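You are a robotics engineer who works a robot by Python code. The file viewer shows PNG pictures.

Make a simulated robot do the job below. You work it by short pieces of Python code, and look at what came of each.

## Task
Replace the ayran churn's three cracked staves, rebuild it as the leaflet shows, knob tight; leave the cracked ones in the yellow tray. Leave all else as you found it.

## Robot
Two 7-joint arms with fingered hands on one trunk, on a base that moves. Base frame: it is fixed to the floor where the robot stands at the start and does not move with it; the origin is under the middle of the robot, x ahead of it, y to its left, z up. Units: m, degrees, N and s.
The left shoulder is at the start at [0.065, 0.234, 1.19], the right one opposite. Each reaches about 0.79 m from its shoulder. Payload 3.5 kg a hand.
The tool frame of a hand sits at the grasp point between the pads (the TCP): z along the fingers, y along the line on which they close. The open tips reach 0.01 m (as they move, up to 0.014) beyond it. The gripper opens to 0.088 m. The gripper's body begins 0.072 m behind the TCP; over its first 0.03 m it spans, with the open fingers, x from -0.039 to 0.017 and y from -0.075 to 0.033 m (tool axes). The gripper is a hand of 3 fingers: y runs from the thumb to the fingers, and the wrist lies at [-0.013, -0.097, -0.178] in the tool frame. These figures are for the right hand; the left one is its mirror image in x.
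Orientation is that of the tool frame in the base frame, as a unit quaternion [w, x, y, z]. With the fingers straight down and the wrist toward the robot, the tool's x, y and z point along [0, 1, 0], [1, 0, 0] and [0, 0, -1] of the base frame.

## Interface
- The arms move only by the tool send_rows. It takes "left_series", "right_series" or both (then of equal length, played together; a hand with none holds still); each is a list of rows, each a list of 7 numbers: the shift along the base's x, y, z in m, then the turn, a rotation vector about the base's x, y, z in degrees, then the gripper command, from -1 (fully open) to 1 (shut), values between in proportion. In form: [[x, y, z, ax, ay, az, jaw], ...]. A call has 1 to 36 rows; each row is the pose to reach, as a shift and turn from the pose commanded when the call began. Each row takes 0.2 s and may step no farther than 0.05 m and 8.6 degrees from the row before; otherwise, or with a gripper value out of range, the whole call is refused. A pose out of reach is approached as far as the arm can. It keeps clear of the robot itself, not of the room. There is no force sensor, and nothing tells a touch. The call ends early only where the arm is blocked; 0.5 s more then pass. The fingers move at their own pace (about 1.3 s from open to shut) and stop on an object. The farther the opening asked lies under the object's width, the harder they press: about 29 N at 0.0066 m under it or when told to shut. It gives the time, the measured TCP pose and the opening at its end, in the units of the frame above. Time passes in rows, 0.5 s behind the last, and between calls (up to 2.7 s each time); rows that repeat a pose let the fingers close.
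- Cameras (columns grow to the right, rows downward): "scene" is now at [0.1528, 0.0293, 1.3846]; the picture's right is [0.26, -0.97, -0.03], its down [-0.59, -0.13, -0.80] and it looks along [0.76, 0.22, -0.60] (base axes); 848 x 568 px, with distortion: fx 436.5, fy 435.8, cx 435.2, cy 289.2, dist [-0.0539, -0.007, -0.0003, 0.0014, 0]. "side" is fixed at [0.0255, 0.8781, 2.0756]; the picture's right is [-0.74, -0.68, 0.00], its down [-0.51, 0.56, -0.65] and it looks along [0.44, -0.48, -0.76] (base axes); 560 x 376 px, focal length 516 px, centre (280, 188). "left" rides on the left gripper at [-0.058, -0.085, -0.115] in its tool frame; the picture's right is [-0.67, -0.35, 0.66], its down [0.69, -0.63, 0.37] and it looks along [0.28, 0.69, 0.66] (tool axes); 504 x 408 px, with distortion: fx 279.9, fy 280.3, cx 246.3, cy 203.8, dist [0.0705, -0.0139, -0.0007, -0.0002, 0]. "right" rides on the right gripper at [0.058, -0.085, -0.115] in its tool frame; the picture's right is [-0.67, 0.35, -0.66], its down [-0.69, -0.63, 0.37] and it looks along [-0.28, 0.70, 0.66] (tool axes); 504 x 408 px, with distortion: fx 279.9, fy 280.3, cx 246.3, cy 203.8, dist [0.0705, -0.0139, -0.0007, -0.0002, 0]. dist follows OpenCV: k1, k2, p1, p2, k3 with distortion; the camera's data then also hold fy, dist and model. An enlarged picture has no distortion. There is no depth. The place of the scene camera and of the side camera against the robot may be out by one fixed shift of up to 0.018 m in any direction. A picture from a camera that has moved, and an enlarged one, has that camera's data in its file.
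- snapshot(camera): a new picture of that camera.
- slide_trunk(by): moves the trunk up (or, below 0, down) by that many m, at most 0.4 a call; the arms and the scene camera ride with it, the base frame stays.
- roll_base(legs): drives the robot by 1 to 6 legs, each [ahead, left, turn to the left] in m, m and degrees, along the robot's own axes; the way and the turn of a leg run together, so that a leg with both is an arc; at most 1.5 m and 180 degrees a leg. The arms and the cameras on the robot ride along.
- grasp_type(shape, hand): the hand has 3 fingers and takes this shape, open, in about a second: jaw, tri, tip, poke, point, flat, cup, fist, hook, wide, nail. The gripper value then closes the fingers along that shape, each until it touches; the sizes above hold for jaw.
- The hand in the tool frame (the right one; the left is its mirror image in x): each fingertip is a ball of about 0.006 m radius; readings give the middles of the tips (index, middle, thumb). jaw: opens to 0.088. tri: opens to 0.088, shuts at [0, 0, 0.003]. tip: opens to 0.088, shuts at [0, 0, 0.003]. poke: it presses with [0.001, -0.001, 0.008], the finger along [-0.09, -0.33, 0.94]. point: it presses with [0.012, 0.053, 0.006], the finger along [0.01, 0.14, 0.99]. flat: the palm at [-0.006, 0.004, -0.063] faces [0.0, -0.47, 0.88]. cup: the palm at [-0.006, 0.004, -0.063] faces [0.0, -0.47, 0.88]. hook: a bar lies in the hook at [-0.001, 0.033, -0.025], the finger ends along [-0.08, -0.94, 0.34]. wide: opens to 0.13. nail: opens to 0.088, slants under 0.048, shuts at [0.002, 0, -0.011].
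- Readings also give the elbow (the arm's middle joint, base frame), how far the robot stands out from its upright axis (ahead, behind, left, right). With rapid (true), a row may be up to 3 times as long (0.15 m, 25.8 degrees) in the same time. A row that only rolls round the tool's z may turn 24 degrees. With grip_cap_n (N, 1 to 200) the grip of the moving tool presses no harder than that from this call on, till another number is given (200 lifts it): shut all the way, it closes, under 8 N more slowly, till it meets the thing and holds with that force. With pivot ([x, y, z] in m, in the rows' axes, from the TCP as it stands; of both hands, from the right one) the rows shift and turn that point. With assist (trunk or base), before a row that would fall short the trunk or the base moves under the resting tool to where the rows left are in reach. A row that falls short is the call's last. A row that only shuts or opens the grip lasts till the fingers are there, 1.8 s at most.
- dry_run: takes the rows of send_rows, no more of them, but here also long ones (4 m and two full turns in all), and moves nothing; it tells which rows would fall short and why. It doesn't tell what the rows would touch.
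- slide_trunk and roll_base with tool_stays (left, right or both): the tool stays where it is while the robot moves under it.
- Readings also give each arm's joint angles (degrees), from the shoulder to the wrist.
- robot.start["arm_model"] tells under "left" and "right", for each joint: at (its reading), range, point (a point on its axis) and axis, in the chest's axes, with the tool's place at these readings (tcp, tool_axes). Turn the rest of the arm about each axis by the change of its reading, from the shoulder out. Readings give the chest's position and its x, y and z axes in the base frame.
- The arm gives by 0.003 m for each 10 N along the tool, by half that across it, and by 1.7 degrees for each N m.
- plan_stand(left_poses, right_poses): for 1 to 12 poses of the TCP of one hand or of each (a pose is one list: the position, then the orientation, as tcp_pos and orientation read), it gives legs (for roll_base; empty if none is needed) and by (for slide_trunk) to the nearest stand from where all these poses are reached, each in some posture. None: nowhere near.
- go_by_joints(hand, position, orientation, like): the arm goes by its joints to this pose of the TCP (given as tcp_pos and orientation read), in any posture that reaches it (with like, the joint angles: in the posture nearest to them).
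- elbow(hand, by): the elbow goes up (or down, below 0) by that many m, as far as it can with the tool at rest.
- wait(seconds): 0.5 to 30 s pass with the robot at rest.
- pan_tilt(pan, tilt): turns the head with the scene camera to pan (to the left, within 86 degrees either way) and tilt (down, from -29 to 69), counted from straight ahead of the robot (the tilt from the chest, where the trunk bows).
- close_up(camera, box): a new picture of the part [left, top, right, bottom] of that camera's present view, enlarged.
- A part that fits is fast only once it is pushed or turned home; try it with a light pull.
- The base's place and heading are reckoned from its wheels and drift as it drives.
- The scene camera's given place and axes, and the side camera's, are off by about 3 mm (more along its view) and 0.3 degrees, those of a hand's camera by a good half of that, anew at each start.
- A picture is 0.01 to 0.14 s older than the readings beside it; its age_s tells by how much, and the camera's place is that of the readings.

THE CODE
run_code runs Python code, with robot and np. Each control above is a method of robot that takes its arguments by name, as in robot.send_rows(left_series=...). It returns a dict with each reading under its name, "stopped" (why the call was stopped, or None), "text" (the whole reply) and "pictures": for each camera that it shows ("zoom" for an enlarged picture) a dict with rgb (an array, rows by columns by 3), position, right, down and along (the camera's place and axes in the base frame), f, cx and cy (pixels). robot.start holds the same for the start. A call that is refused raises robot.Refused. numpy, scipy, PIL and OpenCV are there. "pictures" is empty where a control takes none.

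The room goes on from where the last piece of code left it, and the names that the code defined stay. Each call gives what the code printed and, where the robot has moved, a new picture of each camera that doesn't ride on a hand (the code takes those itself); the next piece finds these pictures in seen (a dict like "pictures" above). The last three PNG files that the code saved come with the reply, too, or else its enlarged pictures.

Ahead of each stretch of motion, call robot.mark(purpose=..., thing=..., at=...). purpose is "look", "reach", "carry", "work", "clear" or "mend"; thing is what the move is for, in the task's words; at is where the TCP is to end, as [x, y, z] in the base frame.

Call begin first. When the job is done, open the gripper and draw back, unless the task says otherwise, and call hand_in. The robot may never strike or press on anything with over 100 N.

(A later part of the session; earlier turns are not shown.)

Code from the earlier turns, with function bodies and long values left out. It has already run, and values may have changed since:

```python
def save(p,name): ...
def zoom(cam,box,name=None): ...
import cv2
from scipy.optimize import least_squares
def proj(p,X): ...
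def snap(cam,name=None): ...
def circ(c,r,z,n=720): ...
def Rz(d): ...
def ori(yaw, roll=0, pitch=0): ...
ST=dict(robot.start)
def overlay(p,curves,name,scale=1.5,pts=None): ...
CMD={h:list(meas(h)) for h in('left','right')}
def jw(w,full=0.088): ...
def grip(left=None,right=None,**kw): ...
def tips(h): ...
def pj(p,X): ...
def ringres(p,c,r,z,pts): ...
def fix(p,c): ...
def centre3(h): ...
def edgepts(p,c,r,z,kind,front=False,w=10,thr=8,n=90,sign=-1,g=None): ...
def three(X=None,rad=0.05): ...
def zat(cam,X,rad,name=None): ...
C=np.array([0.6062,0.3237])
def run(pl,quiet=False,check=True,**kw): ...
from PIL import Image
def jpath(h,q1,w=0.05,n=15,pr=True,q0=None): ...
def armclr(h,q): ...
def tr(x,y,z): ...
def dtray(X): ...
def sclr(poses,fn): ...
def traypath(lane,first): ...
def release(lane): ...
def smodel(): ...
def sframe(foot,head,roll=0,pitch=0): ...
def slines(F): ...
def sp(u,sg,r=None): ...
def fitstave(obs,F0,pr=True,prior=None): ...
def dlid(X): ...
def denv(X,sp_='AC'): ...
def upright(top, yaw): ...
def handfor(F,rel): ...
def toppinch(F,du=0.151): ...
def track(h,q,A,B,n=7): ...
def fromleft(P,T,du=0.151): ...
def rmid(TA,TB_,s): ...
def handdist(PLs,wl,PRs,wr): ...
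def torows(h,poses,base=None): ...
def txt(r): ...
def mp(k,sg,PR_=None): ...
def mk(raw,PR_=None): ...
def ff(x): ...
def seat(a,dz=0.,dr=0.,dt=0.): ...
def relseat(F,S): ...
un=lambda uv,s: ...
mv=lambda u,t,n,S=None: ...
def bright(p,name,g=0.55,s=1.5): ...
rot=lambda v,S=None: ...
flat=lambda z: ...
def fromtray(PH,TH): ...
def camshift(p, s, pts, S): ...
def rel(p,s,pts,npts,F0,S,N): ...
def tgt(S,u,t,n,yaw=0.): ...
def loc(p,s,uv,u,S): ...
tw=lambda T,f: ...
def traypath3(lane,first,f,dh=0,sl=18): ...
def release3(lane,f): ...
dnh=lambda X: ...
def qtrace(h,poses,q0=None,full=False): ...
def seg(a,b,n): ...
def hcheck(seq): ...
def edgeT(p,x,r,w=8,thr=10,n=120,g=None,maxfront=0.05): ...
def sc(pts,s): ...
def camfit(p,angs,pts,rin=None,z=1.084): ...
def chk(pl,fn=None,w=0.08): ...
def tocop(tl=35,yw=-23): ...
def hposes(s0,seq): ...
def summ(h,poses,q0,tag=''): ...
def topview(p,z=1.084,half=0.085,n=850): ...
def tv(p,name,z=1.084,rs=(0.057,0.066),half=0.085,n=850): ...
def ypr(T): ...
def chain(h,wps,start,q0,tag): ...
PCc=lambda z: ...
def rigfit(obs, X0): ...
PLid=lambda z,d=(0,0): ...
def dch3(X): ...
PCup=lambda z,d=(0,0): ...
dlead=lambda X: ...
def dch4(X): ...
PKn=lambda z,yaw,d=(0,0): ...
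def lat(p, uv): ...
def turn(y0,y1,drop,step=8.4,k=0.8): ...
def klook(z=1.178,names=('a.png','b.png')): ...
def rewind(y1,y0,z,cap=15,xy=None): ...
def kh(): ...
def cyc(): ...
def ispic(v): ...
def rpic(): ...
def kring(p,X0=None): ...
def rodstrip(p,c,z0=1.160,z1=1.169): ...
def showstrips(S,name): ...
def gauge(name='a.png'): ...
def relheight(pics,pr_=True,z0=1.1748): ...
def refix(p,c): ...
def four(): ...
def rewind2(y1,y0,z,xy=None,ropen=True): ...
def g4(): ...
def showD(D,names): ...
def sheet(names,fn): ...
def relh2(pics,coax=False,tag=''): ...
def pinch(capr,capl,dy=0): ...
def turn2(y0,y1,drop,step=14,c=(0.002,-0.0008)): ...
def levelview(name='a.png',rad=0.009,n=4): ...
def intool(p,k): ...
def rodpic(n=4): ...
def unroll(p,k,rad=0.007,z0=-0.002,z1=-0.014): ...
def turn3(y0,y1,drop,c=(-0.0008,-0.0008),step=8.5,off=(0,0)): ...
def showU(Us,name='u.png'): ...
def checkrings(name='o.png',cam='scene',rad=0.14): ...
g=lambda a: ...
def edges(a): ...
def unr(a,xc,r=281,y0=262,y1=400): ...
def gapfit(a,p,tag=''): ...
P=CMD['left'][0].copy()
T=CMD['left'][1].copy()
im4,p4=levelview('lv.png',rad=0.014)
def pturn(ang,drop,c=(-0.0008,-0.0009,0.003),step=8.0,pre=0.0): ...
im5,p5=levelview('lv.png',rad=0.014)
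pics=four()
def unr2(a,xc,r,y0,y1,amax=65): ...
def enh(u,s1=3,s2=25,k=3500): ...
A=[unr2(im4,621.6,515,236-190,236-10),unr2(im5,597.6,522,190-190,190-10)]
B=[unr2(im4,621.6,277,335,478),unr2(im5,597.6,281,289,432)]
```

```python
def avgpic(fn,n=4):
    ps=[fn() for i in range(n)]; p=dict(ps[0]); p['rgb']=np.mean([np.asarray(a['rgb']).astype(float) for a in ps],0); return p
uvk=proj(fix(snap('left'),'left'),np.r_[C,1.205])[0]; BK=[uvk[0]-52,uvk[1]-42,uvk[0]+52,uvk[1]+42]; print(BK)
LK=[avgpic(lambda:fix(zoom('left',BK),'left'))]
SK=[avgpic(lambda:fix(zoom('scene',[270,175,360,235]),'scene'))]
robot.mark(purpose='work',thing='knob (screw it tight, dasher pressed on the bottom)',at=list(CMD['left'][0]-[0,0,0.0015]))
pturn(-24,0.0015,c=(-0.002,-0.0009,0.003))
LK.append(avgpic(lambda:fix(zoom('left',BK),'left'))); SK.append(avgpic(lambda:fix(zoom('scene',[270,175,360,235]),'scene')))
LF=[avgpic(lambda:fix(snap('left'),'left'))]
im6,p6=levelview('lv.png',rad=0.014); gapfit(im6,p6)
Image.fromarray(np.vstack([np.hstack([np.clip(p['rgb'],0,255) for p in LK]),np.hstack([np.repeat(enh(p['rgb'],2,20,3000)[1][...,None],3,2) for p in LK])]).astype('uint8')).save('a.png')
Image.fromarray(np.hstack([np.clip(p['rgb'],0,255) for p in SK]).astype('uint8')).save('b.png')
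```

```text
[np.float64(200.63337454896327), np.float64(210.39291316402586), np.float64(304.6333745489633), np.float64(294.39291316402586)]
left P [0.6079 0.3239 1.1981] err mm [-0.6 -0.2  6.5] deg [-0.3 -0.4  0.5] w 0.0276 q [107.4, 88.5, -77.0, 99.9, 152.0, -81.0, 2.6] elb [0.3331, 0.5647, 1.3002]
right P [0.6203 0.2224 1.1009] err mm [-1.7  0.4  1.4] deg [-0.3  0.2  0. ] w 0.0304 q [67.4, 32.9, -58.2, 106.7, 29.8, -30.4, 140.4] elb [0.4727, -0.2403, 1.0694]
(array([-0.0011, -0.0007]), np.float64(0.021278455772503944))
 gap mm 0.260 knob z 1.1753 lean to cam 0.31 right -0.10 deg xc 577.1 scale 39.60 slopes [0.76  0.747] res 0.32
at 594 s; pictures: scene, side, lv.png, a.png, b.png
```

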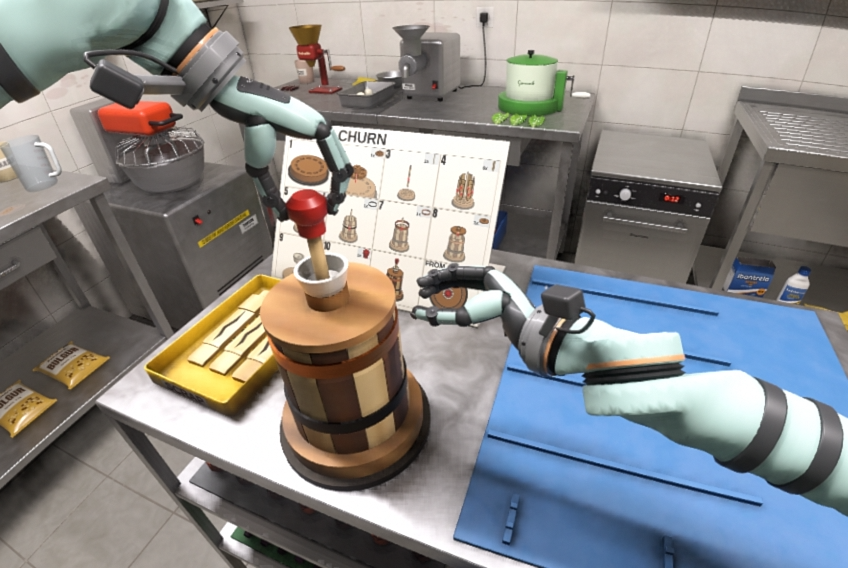

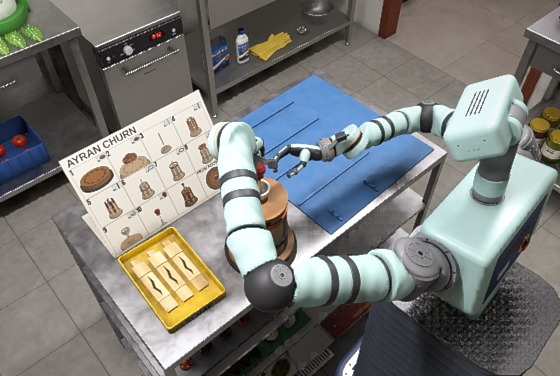

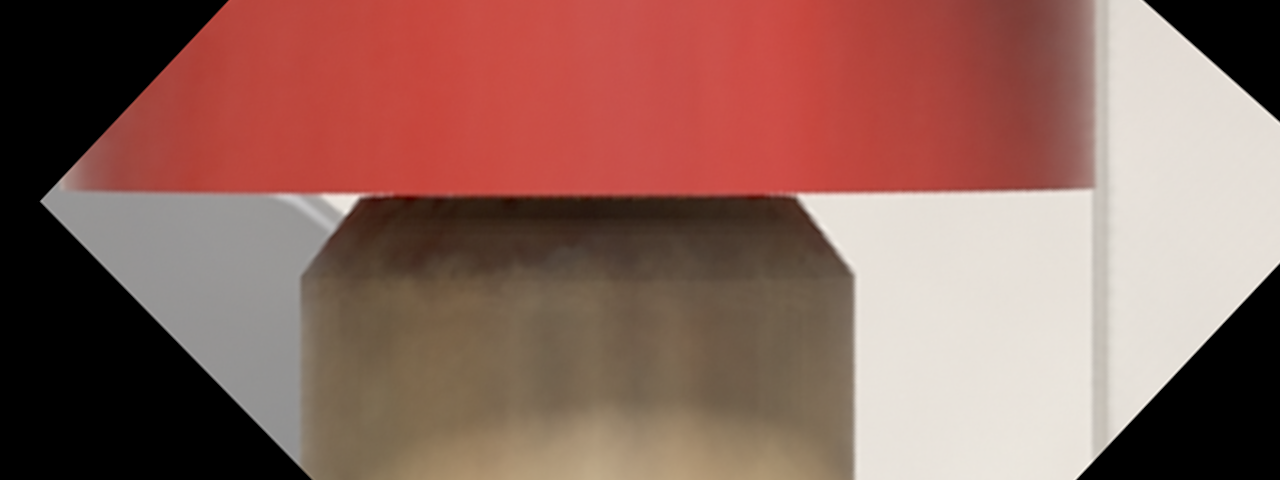

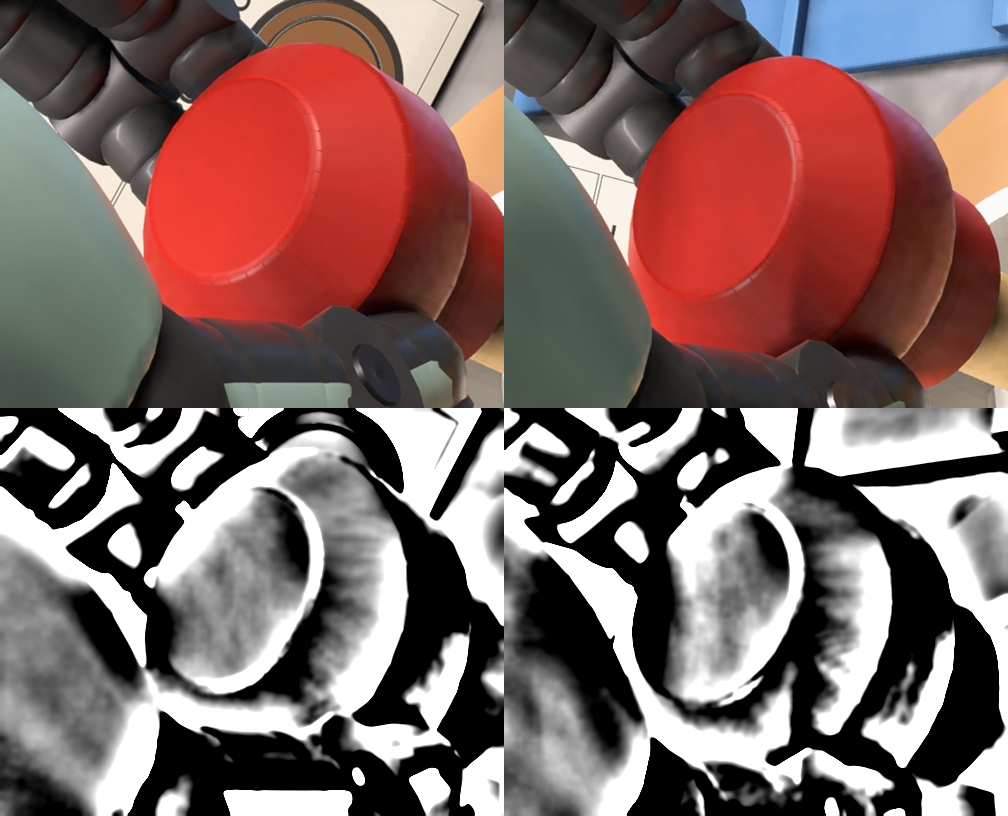

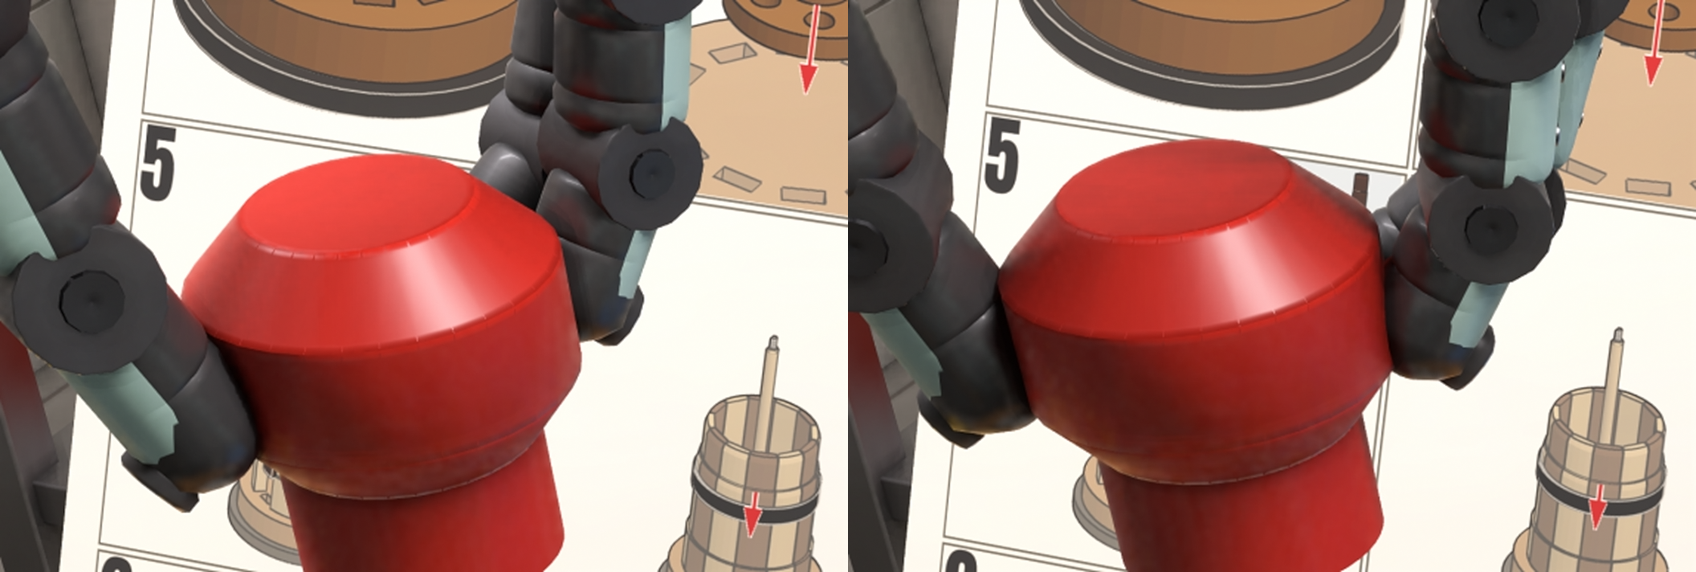

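```python
import linecache,re
ks=[k for k in linecache.cache if 'site-packages' not in k and 'lib/python' not in k]
print(len(ks),ks[:3],ks[-3:])
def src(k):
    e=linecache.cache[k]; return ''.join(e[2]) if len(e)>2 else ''
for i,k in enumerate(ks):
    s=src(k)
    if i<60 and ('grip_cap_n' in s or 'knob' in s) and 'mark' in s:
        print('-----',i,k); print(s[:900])
```

```text
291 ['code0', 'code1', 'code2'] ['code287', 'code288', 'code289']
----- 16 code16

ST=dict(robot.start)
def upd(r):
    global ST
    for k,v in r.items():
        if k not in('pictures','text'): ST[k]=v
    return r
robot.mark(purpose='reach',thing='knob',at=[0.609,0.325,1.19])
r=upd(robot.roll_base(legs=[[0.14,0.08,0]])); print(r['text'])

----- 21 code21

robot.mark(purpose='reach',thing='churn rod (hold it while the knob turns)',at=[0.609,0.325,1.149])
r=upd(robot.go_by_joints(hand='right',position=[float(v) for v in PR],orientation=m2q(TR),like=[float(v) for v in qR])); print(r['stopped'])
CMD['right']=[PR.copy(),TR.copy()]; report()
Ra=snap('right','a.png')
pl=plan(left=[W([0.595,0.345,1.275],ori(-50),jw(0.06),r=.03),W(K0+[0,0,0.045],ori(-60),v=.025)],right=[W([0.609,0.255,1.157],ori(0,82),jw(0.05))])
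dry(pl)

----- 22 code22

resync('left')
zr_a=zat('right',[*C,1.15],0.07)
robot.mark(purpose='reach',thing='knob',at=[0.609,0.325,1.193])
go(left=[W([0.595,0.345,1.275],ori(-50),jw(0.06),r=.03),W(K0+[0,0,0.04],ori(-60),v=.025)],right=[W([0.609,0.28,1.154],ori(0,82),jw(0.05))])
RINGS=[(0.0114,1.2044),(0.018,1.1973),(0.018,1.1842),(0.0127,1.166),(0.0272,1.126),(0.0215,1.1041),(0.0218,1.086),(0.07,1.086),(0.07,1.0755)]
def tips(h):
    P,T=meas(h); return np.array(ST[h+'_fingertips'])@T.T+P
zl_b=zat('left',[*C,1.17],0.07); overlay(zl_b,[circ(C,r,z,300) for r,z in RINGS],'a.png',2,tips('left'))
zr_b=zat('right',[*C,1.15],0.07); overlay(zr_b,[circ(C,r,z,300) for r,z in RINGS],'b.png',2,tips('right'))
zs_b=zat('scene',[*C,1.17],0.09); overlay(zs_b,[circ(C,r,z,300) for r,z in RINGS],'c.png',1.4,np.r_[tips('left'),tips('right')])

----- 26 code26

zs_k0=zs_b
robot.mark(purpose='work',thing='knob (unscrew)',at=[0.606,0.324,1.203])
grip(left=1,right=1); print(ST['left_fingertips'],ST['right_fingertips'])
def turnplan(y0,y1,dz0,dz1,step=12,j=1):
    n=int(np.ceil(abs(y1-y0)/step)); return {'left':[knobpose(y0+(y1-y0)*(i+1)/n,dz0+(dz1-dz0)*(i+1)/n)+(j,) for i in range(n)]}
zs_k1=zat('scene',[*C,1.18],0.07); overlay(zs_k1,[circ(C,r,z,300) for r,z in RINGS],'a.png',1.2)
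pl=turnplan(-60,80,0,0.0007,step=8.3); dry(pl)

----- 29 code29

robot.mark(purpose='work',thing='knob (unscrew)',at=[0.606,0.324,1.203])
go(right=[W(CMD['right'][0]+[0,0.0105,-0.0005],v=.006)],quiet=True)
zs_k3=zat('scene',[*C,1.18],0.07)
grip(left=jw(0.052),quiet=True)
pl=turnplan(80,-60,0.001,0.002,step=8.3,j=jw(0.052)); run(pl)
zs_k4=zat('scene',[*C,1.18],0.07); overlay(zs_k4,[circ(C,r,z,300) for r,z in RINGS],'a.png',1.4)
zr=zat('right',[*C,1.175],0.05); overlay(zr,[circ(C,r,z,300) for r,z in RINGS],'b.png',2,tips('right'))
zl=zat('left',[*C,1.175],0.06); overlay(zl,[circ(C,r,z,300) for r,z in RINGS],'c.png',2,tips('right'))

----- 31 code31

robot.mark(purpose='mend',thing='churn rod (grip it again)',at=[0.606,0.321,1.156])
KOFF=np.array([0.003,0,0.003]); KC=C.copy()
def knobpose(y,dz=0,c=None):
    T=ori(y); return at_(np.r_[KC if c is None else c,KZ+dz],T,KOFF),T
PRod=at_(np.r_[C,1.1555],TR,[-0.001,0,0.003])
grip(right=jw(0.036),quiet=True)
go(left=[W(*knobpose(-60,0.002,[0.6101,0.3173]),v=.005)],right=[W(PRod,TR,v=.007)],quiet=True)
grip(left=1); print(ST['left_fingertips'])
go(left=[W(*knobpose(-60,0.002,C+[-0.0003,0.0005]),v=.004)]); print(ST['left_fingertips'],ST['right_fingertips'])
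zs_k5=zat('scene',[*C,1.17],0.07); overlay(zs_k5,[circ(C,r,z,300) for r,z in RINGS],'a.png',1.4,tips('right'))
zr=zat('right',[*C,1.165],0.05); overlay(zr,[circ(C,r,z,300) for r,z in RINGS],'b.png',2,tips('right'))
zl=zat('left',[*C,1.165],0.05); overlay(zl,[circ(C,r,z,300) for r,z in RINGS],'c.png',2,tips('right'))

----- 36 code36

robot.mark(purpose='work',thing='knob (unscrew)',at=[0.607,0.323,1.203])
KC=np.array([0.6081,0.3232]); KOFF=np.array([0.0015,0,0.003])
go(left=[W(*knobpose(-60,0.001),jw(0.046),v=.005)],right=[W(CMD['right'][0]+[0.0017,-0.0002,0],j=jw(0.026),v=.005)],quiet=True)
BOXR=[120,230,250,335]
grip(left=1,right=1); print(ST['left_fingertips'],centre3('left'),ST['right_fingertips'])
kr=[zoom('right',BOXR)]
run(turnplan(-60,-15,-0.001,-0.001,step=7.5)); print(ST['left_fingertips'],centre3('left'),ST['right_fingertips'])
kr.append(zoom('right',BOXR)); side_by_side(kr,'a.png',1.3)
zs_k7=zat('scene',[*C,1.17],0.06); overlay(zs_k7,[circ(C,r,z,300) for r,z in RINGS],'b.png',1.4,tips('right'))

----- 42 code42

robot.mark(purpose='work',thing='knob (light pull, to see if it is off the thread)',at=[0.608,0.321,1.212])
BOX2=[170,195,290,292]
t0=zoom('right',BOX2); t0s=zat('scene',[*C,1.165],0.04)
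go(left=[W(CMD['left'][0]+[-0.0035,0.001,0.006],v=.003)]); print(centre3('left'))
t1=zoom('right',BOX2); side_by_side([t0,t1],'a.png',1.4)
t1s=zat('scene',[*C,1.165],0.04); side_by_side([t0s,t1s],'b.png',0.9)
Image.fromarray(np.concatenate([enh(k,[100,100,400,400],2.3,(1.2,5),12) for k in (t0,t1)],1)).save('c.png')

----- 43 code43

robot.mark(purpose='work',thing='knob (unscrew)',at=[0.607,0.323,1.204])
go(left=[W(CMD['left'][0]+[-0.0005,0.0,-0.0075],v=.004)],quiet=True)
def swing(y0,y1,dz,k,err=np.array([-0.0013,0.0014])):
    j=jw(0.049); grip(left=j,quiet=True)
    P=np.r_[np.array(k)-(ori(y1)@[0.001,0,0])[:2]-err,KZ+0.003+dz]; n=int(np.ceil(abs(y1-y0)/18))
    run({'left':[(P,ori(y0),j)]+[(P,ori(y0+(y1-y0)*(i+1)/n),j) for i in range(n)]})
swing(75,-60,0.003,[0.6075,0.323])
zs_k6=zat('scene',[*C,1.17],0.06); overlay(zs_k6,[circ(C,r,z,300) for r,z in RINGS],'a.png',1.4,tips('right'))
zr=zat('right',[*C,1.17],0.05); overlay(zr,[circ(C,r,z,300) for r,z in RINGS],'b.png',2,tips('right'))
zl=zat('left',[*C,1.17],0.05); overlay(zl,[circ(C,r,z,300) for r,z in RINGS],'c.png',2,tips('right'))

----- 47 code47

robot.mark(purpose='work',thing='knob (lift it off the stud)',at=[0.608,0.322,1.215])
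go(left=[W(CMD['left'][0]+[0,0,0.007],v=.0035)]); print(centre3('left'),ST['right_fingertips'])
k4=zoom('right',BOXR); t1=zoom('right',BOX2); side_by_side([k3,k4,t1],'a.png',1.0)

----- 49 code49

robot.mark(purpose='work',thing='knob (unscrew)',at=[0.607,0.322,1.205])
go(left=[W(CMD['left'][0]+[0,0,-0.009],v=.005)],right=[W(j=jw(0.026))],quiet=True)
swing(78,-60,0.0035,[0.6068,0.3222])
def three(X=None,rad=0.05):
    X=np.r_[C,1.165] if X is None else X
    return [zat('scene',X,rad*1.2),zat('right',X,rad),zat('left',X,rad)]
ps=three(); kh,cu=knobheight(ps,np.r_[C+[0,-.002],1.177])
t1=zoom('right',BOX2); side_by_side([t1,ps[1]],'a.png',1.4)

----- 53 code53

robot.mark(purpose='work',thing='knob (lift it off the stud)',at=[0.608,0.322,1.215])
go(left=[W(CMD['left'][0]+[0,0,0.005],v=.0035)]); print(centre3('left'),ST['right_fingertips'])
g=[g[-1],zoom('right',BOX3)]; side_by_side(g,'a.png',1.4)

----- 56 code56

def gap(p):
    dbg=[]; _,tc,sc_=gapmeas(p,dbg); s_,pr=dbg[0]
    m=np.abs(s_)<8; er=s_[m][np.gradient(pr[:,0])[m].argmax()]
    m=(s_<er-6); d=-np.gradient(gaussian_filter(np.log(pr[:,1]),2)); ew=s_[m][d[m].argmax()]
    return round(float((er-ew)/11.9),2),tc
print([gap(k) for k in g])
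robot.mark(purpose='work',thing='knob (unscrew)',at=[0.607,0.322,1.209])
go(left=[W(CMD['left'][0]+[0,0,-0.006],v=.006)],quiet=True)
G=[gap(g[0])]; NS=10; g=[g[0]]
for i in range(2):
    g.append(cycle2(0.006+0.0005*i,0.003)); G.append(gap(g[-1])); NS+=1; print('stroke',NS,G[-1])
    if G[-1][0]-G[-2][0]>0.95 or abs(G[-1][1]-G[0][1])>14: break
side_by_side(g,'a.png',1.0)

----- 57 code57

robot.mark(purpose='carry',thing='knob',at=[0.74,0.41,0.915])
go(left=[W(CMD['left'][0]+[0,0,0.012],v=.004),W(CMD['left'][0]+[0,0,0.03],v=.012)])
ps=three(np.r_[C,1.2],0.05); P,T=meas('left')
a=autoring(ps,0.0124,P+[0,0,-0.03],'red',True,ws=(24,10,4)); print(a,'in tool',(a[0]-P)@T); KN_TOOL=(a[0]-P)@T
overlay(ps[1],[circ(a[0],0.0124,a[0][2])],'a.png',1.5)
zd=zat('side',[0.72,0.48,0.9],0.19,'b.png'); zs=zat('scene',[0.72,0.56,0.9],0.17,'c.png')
at 594 s; pictures: none, as the robot has not moved
```

```python
def topface(p,ell):
    # ell: points on the inner top outline -> plane rectification by fitting the centre of a level circle
    f=lambda x:ringres(p,x[:2],0.0112,x[2],np.array(ell,float))
    s=least_squares(f,np.r_[C,1.2125],x_scale=.001); X=s.x
    u=np.linspace(-0.011,0.011,330); A,B=np.meshgrid(u,u)
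    uv=pj(p,np.c_[X[0]+A.ravel(),X[1]-B.ravel(),np.full(A.size,X[2])]).astype('float32')
    im=cv2.remap(p['rgb'].astype('float32'),uv[:,0].reshape(A.shape),uv[:,1].reshape(A.shape),cv2.INTER_CUBIC); m=(A**2+B**2<0.0095**2).astype('float32')
    g=im[...,0]; h=(cv2.GaussianBlur(g*m,(0,0),3)/(cv2.GaussianBlur(m,(0,0),3)+1e-6))/(cv2.GaussianBlur(g*m,(0,0),22)/(cv2.GaussianBlur(m,(0,0),22)+1e-6)+1e-6)-1
    print(X,np.abs(s.fun).max()); return h*m,m
e0=[(255,79),(300,97),(318,150),(300,215),(260,262),(215,280),(165,255),(150,205),(175,130),(215,90)]
e1=[(745-504,94),(785-504,112),(800-504,165),(782-504,235),(742-504,280),(700-504,296),(652-504,275),(633-504,220),(657-504,150),(700-504,104)]
h0,m=topface(LK[0],e0); h1,_=topface(LK[1],e1)
Image.fromarray(np.clip(128+np.hstack([h0,h1])*9000,0,255).astype('uint8')).save('a.png')
res=[]
for a in range(-36,13,3):
    M=cv2.getRotationMatrix2D((164.5,164.5),a,1); hr=cv2.warpAffine(h0,M,(330,330)); t=hr[85:245,85:245]
    res.append((a,round(float(cv2.matchTemplate(h1[70:260,70:260],t,cv2.TM_CCOEFF_NORMED).max()),2)))
print(res)
```

```text
[0.6072 0.3218 1.2094] 1.4939753245474627
[0.6077 0.3219 1.2087] 2.461050292537982
[(-36, 0.17), (-33, 0.17), (-30, 0.19), (-27, 0.22), (-24, 0.24), (-21, 0.26), (-18, 0.28), (-15, 0.3), (-12, 0.32), (-9, 0.32), (-6, 0.32), (-3, 0.29), (0, 0.24), (3, 0.2), (6, 0.17), (9, 0.16), (12, 0.15)]
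at 594 s; pictures: a.png
```

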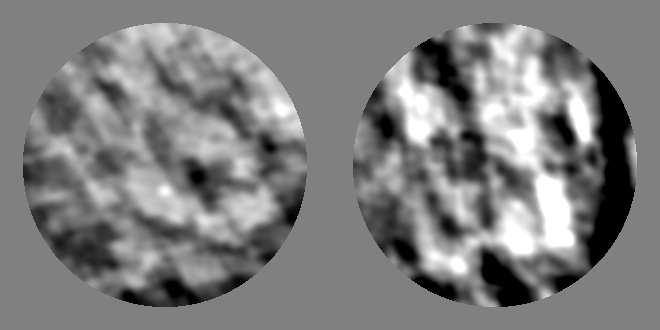

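```python
def where():
    ps=[zat('scene',np.r_[C,1.158],0.05)]
    out={}
    for nm,r,z,kind,fr in(('cup',0.0269,1.1343,'white',False),('knob',0.0129,1.1745,'red',True)):
        X=np.r_[C,z]; p=ps[0]
        for w in(30,12,5):
            pts=edgepts(p,X[:2],r,z,kind,fr,w,n=180)
            X[:2]=least_squares(lambda x:ringres(p,x,r,z,pts),X[:2],loss='cauchy',f_scale=1.5,x_scale=.001).x
        out[nm]=X[:2].copy(); print(nm,'off mm',np.round((X[:2]-C)*1000,1),len(pts))
    return out
w_=where(); checkrings(); print(CMD['left'][0],CMD['left'][1]); relh2(four())
```

```text
cup off mm [-0.9  0.6] 119
knob off mm [-0.9  1.3] 81
[0.6085 0.3241 1.1916] [[ 0.8465  0.53   -0.0508]
 [ 0.5288 -0.848  -0.0369]
 [-0.0626  0.0044 -0.998 ]]
 knob - cup mm [-0.    0.66 40.2 ] radii [26.88 12.69 26.86 12.65 27.31 12.8  27.02 12.74] 0.037
at 594 s; pictures: o.png
```

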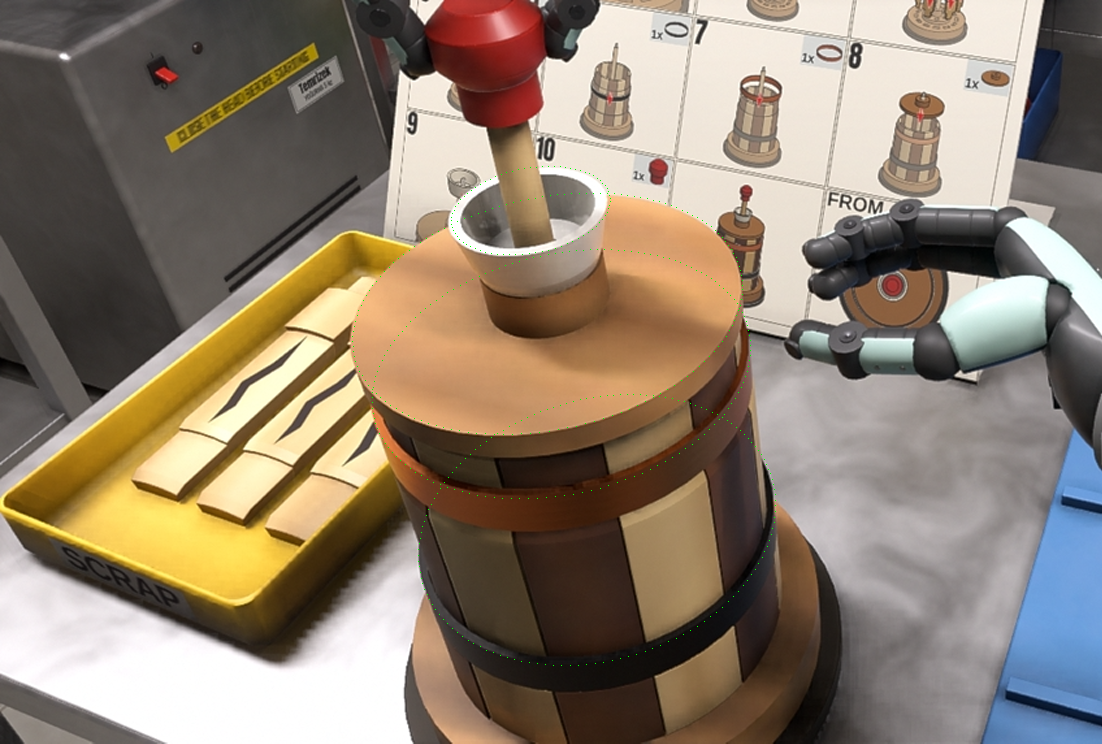

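```python
P,T=CMD['left'][0].copy(),CMD['left'][1].copy(); j=jw(0.049)
PG=np.array([0.6068,0.3238,1.2035])
robot.mark(purpose='reach',thing='knob (grip anew for the last firm stroke)',at=list(PG))
rows=[(P+[0,0,0.0035],T,1),(P+[0,0,0.007],T,1),(P+[0,0,0.007],T,j),(PG,ori(-51),j)]+[(PG,ori(y),j) for y in(-34,-17,0,16)]
run({'left':rows})
ps=three() if callable(globals().get('three')) else None
w_=where()
im7,p7=levelview('lv.png',rad=0.014); gapfit(im7,p7); relh2(four())
pl_=zat('left',np.r_[C,1.2],0.04); overlay(pl_,[circ(C,0.018,1.2056,100)],'a.png',1.6,tips('left'))
```

```text
left P [0.6053 0.3242 1.2024] err mm [-1.5  0.4 -1.1] deg [0.3 0.  0.4] w 0.0481 q [129.1, 83.4, -93.0, 117.3, 119.5, -100.7, 106.7] elb [0.3364, 0.5354, 1.351]
right P [0.6208 0.2229 1.1005] err mm [-1.2  0.9  1. ] deg [-0.3  0.1  0.2] w 0.0304 q [67.2, 32.8, -58.2, 106.7, 29.6, -30.4, 140.3] elb [0.4694, -0.243, 1.0697]
cup off mm [0.1 2.3] 121
knob off mm [0.9 1.6] 81
 gap mm 0.238 knob z 1.1749 lean to cam 0.08 right -0.12 deg xc 663.5 scale 39.30 slopes [0.764 0.749] res 0.33
 knob - cup mm [ 0.65 -0.79 40.05] radii [26.8  12.55 26.77 12.96 26.9  12.71 27.1  12.6 ] 0.038
at 597 s; pictures: scene, side, lv.png, a.png
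```

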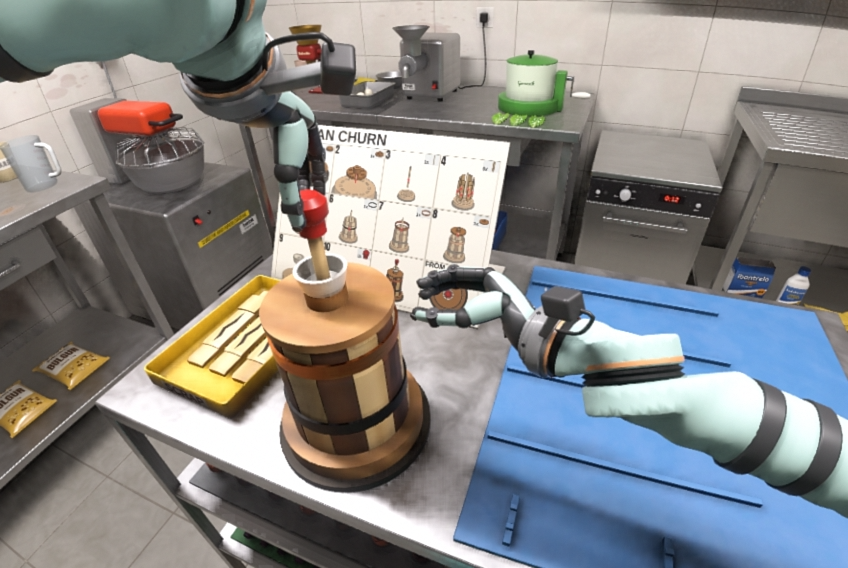

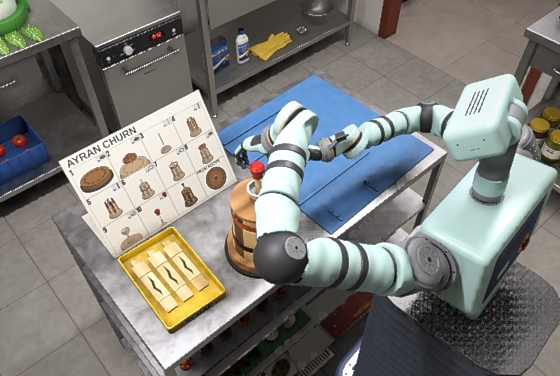

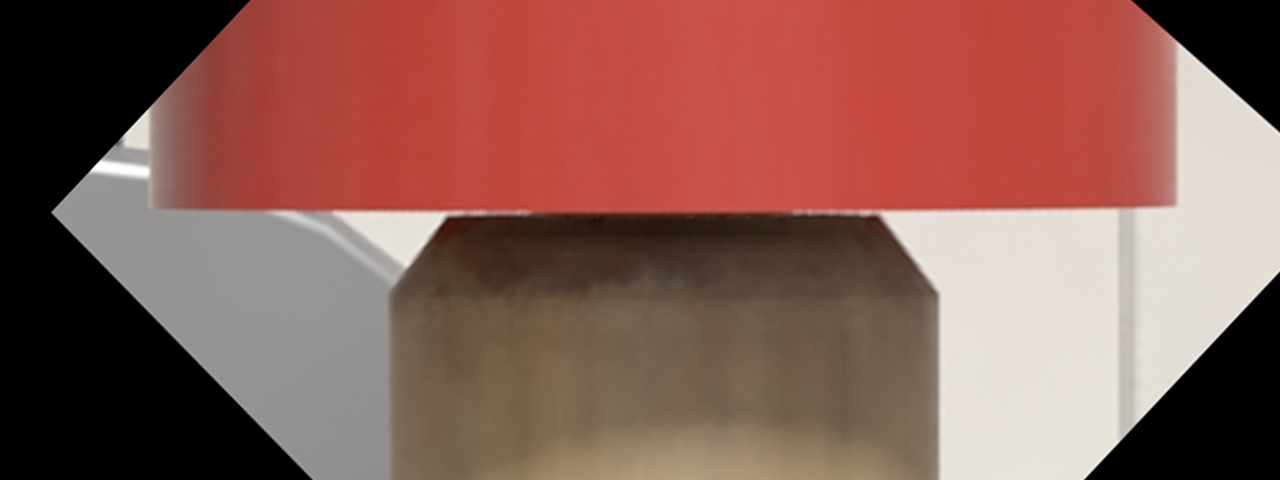

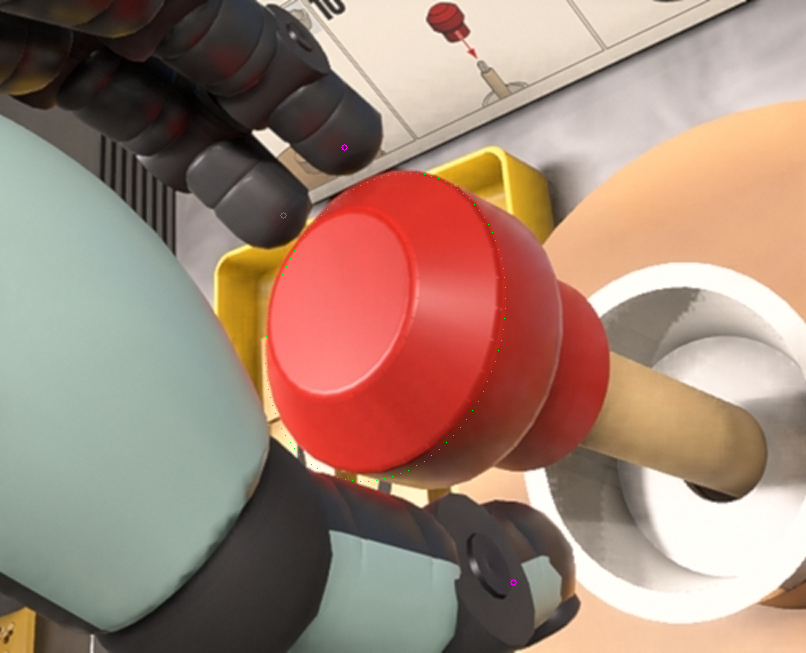

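```python
robot.mark(purpose='work',thing='knob (screw it tight, dasher pressed on the bottom)',at=list(PG-[0,0,0.009]))
grip(left=1,grip_cap_n=27); c3,r3=centre3('left'); print(c3,r3,ST['left_fingertips']); w_=where()
assert np.abs(c3).max()<0.0045 and ST['left_width']>0.022
pturn(-36,0.003,c=np.r_[c3*0.6+np.array([-0.001,-0.0008])*0.4,0.003],pre=0.0065,step=7.5)
w_=where(); im8,p8=levelview('lv.png',rad=0.015); gapfit(im8,p8)
pl_=zat('left',np.r_[C,1.2],0.04); save(pl_,'a.png'); save(zat('scene',np.r_[C,1.18],0.05),'b.png')
```

```text
left P [0.6057 0.3245 1.2026] err mm [-1.1  0.7 -0.9] deg [0.4 0.1 0.1] w 0.0308 q [129.1, 83.4, -92.9, 117.2, 119.5, -100.7, 106.4] elb [0.3364, 0.5354, 1.351]
right P [0.6208 0.2229 1.1005] err mm [-1.2  0.9  1. ] deg [-0.3  0.1  0.2] w 0.0304 q [67.2, 32.8, -58.2, 106.7, 29.6, -30.4, 140.3] elb [0.4694, -0.243, 1.0697]
[0.0004 0.0003] 0.021129706632650007 [[-0.0051, 0.0207, 0.0032], [0.0101, 0.0191, 0.0028], [-0.0005, -0.0208, 0.0019]]
cup off mm [-0.1  1.8] 121
knob off mm [0.6 1.5] 81
left P [0.6069 0.3224 1.2005] err mm [ 0.  -1.3  6.5] deg [ 0.1 -0.8  0.6] w 0.027 q [116.7, 91.0, -82.0, 114.9, 122.1, -79.7, 55.8] elb [0.3157, 0.5655, 1.3162]
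right P [0.6199 0.2223 1.1009] err mm [-2.1  0.3  1.4] deg [-0.3  0.1  0.2] w 0.0304 q [67.2, 32.8, -58.2, 106.5, 29.6, -30.2, 140.3] elb [0.4694, -0.243, 1.0697]
(array([-0.0026,  0.0007]), np.float64(0.02089053300120403))
cup off mm [ 0.2 -2.2] 113
knob off mm [-0.1 -3.3] 82
 gap mm 0.250 knob z 1.1744 lean to cam 0.32 right -0.08 deg xc 695.2 scale 40.10 slopes [0.751 0.749] res 0.34
at 600 s; pictures: scene, side, lv.png, a.png, b.png
```

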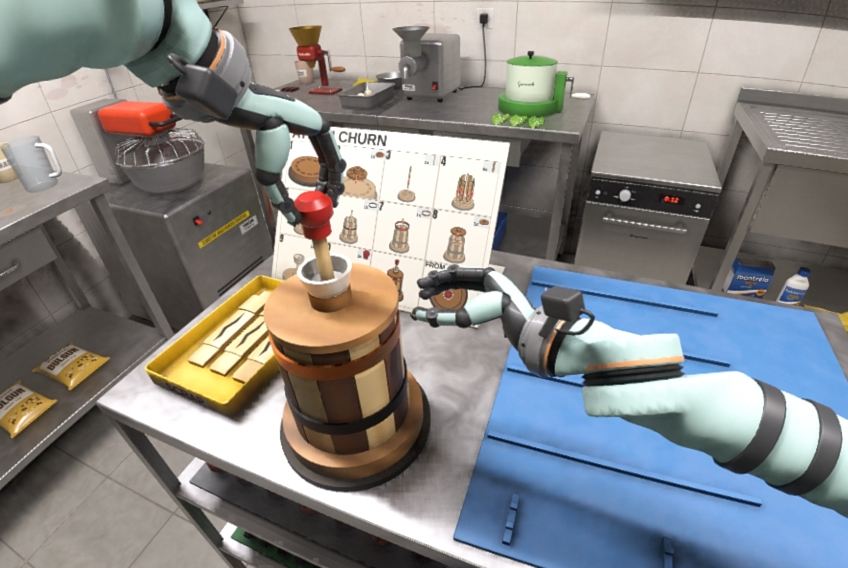

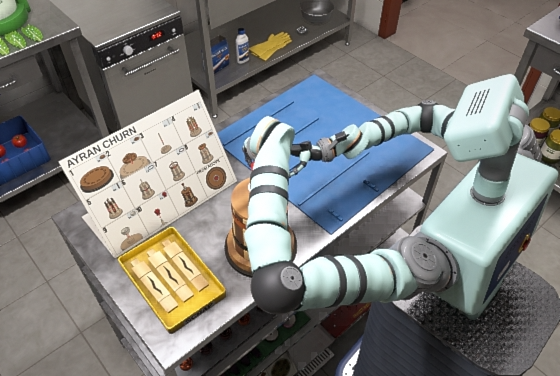

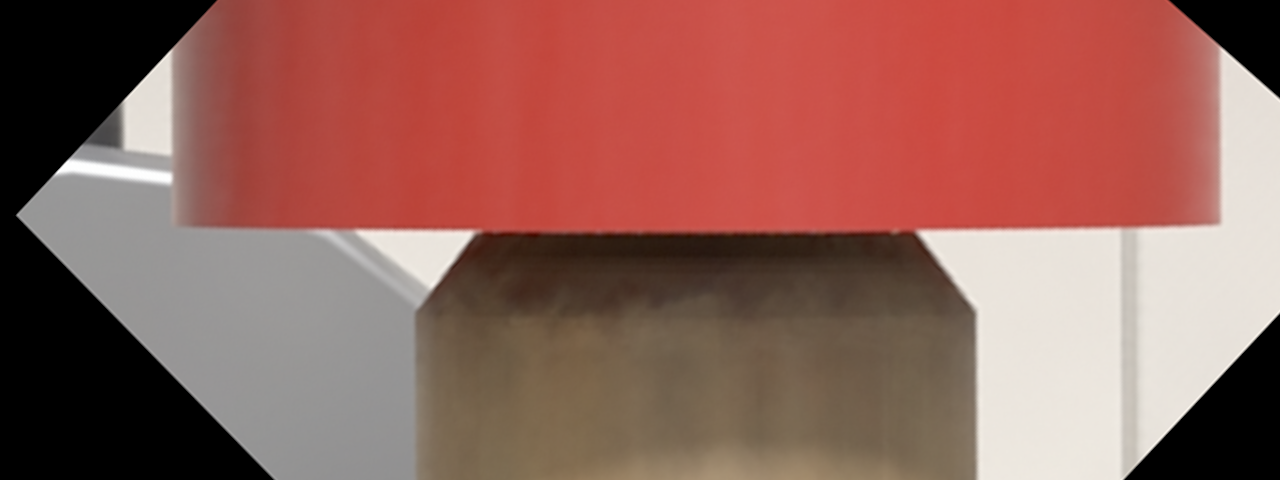

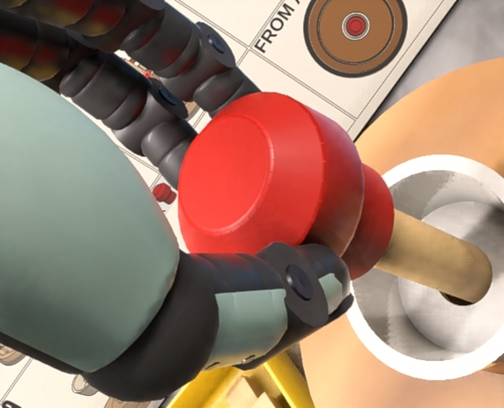

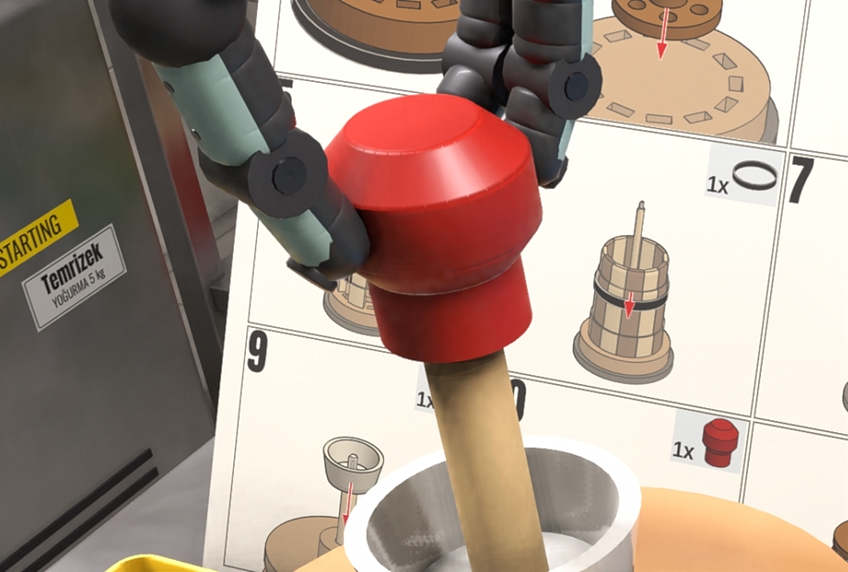

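```python
def allpics():
    out=[]
    def add(nm,v,d=0):
        if isinstance(v,dict):
            if 'rgb' in v and 'position' in v: out.append((nm,v))
            elif d<2:
                for k,x in v.items(): add(f'{nm}[{k!r}]',x,d+1)
        elif isinstance(v,(list,tuple)) and d<2 and len(v)<60:
            for i,x in enumerate(v): add(f'{nm}[{i}]',x,d+1)
    for k,v in list(globals().items()): add(k,v)
    return out
AP=allpics(); print(len(AP))
for nm,p in AP:
    pos=np.array(p['position']); d=np.r_[C,1.1745]-pos; el=np.degrees(np.arctan2(-d[2],np.linalg.norm(d[:2]))); 
    if abs(el)<21 and d@np.array(p['along'])>0.7*np.linalg.norm(d): print(nm,np.round(pos,3),'elev',round(el,1),'px/mm',round(p['f']/np.linalg.norm(d)/1000,2))
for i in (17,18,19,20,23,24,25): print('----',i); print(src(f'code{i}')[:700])
```

```text
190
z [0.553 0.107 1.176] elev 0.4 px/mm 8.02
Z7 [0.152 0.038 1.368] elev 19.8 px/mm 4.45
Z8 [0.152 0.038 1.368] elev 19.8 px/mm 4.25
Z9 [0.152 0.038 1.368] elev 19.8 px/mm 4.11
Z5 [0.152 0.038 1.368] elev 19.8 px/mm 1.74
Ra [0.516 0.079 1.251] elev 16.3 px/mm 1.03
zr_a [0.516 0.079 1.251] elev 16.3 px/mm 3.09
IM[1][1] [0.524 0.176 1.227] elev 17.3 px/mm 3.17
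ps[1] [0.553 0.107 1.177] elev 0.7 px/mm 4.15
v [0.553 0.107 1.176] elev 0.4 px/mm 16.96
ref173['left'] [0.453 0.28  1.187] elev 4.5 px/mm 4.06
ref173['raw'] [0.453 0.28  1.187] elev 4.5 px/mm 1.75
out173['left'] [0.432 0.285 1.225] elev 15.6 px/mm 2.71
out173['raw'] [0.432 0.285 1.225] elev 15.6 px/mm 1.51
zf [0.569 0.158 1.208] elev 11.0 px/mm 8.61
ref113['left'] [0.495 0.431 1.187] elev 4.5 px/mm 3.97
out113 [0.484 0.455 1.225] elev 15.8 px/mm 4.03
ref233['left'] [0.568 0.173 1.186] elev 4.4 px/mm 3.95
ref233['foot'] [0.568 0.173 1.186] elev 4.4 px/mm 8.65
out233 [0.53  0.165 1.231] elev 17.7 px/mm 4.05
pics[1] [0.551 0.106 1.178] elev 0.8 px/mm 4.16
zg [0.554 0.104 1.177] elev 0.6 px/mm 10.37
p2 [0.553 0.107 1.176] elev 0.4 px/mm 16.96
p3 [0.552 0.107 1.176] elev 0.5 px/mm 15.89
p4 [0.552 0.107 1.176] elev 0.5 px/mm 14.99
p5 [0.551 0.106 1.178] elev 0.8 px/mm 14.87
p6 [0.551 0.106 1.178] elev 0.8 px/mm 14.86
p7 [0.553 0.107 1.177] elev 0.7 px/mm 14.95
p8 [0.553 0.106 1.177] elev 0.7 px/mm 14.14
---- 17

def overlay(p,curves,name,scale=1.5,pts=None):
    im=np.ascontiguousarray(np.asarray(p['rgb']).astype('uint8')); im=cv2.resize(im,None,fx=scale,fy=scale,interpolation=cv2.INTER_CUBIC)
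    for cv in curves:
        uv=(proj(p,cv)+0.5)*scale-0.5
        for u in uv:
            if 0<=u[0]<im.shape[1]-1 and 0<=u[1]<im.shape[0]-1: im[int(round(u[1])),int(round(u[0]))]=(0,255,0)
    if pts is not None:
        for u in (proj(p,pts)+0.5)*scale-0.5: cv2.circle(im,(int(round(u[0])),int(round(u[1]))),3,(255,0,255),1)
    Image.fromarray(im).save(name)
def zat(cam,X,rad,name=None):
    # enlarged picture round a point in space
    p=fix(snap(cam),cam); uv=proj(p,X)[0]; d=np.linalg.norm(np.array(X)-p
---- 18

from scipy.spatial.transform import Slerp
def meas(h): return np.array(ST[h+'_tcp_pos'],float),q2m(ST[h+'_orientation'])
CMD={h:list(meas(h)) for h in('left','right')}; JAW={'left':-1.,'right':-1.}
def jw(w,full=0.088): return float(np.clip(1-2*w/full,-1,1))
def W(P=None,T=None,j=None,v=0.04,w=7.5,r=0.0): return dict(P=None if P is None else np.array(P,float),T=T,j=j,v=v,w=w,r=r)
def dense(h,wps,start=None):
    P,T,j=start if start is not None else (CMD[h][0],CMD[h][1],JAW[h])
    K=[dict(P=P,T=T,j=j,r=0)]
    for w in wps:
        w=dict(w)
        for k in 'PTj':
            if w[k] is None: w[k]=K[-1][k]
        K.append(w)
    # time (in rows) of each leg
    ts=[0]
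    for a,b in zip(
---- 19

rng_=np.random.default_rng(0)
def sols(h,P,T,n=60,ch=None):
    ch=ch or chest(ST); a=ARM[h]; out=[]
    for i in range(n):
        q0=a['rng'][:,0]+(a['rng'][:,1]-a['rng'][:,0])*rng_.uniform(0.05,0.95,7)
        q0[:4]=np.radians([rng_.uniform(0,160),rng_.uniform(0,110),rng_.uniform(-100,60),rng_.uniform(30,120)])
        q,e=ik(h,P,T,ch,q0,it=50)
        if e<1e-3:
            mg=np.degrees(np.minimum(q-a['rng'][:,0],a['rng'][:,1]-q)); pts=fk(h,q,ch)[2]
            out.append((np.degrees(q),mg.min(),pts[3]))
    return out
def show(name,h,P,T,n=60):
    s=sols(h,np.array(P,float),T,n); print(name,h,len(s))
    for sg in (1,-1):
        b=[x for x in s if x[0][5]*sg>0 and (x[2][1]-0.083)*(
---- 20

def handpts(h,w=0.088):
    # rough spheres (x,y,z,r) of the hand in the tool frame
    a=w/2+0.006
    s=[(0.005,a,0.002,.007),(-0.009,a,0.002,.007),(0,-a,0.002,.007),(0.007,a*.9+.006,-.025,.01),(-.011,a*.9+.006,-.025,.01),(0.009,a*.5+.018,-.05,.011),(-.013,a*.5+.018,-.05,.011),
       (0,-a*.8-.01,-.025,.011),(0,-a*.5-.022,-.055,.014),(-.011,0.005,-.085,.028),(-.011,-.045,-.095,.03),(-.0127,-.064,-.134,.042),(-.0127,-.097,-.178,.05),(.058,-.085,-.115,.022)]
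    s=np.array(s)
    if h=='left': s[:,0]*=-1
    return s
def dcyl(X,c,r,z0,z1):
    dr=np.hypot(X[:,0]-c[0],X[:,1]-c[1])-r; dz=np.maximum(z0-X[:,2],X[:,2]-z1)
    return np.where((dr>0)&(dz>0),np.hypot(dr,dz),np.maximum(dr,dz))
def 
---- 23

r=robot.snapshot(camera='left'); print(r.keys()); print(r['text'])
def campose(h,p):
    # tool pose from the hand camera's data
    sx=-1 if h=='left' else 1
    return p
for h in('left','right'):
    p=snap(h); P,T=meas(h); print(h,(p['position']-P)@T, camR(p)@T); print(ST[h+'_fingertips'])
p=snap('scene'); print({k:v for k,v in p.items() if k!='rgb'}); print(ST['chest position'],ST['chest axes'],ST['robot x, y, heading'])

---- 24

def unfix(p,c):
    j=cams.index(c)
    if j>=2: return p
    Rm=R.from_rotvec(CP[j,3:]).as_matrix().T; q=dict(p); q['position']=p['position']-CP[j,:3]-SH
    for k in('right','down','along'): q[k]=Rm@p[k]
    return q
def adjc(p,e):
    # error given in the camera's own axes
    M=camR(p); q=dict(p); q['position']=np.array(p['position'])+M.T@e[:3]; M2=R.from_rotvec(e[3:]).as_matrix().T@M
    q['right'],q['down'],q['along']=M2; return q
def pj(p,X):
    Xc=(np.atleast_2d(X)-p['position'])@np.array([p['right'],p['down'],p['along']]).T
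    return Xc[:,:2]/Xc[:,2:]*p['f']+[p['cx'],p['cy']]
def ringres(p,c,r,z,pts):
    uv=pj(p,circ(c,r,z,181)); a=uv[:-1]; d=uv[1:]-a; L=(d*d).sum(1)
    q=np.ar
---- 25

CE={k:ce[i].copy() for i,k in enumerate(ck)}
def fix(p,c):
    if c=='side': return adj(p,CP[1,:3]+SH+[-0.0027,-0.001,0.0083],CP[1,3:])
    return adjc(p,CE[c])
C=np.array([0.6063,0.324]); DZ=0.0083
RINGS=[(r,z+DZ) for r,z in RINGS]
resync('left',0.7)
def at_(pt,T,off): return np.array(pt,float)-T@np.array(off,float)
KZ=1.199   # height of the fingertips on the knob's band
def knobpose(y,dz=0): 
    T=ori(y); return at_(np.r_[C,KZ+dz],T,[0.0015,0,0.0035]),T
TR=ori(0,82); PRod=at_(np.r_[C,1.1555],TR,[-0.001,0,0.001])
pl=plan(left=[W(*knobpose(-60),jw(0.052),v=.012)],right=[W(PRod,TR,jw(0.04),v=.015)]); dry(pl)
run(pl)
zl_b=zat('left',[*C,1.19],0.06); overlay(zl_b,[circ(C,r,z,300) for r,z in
at 600 s; pictures: none, as the robot has not moved
```

```python
def pturn2(ang,drop,c,off,step=7.5,pre=0.0):
    c=np.array(c); P,T=CMD['left'][0].copy(),CMD['left'][1].copy(); pv=P+T@c; out=[]
    n=int(np.ceil(abs(ang)/step))
    for i in range(n):
        Ti=Rz(ang*(i+1)/n)@T; s=(i+1)/n; out.append((pv-Ti@c+np.r_[np.array(off)*min(1,1.5*s),-drop*s-pre*min(1,(i+1)/2)],Ti,1))
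    run({'left':out}); print(centre3('left'),ST['left_fingertips'])
robot.mark(purpose='work',thing='knob (screw it tight, dasher pressed on the bottom)',at=list(CMD['left'][0]+[0,0.003,-0.0045]))
pturn2(-36,0.001,(-0.002,0.0003,0.003),(0.0,0.003),pre=0.0035)
w_=where(); im9,p9=levelview('lv.png',rad=0.015); gapfit(im9,p9)
LF=[avgpic(lambda:fix(snap('left'),'left'))]
pl_=zat('left',np.r_[C,1.2],0.04); save(pl_,'a.png'); save(zat('scene',np.r_[C,1.18],0.05),'b.png')
```

```text
left P [0.6069 0.3248 1.1965] err mm [-1.1 -1.3  7. ] deg [-0.3 -0.3  0.6] w 0.027 q [107.7, 89.7, -76.8, 103.1, 146.6, -78.3, 4.6] elb [0.3319, 0.5691, 1.3026]
right P [0.6198 0.2219 1.101 ] err mm [-2.2 -0.1  1.5] deg [-0.3  0.1  0.2] w 0.0304 q [67.1, 32.8, -58.3, 106.4, 29.5, -30.1, 140.2] elb [0.4694, -0.243, 1.0697]
(array([-0.006 ,  0.0021]), np.float64(0.020858376778585964)) [[-0.0039, 0.0229, 0.0029], [0.0098, 0.0158, 0.0017], [-0.0052, -0.0187, 0.0018]]
cup off mm [-1.4 -2.1] 114
knob off mm [-2.6 -2.5] 82
 gap mm 0.232 knob z 1.1744 lean to cam 0.27 right -0.06 deg xc 593.6 scale 40.23 slopes [0.77  0.755] res 0.33
at 601 s; pictures: scene, side, lv.png, a.png, b.png
```

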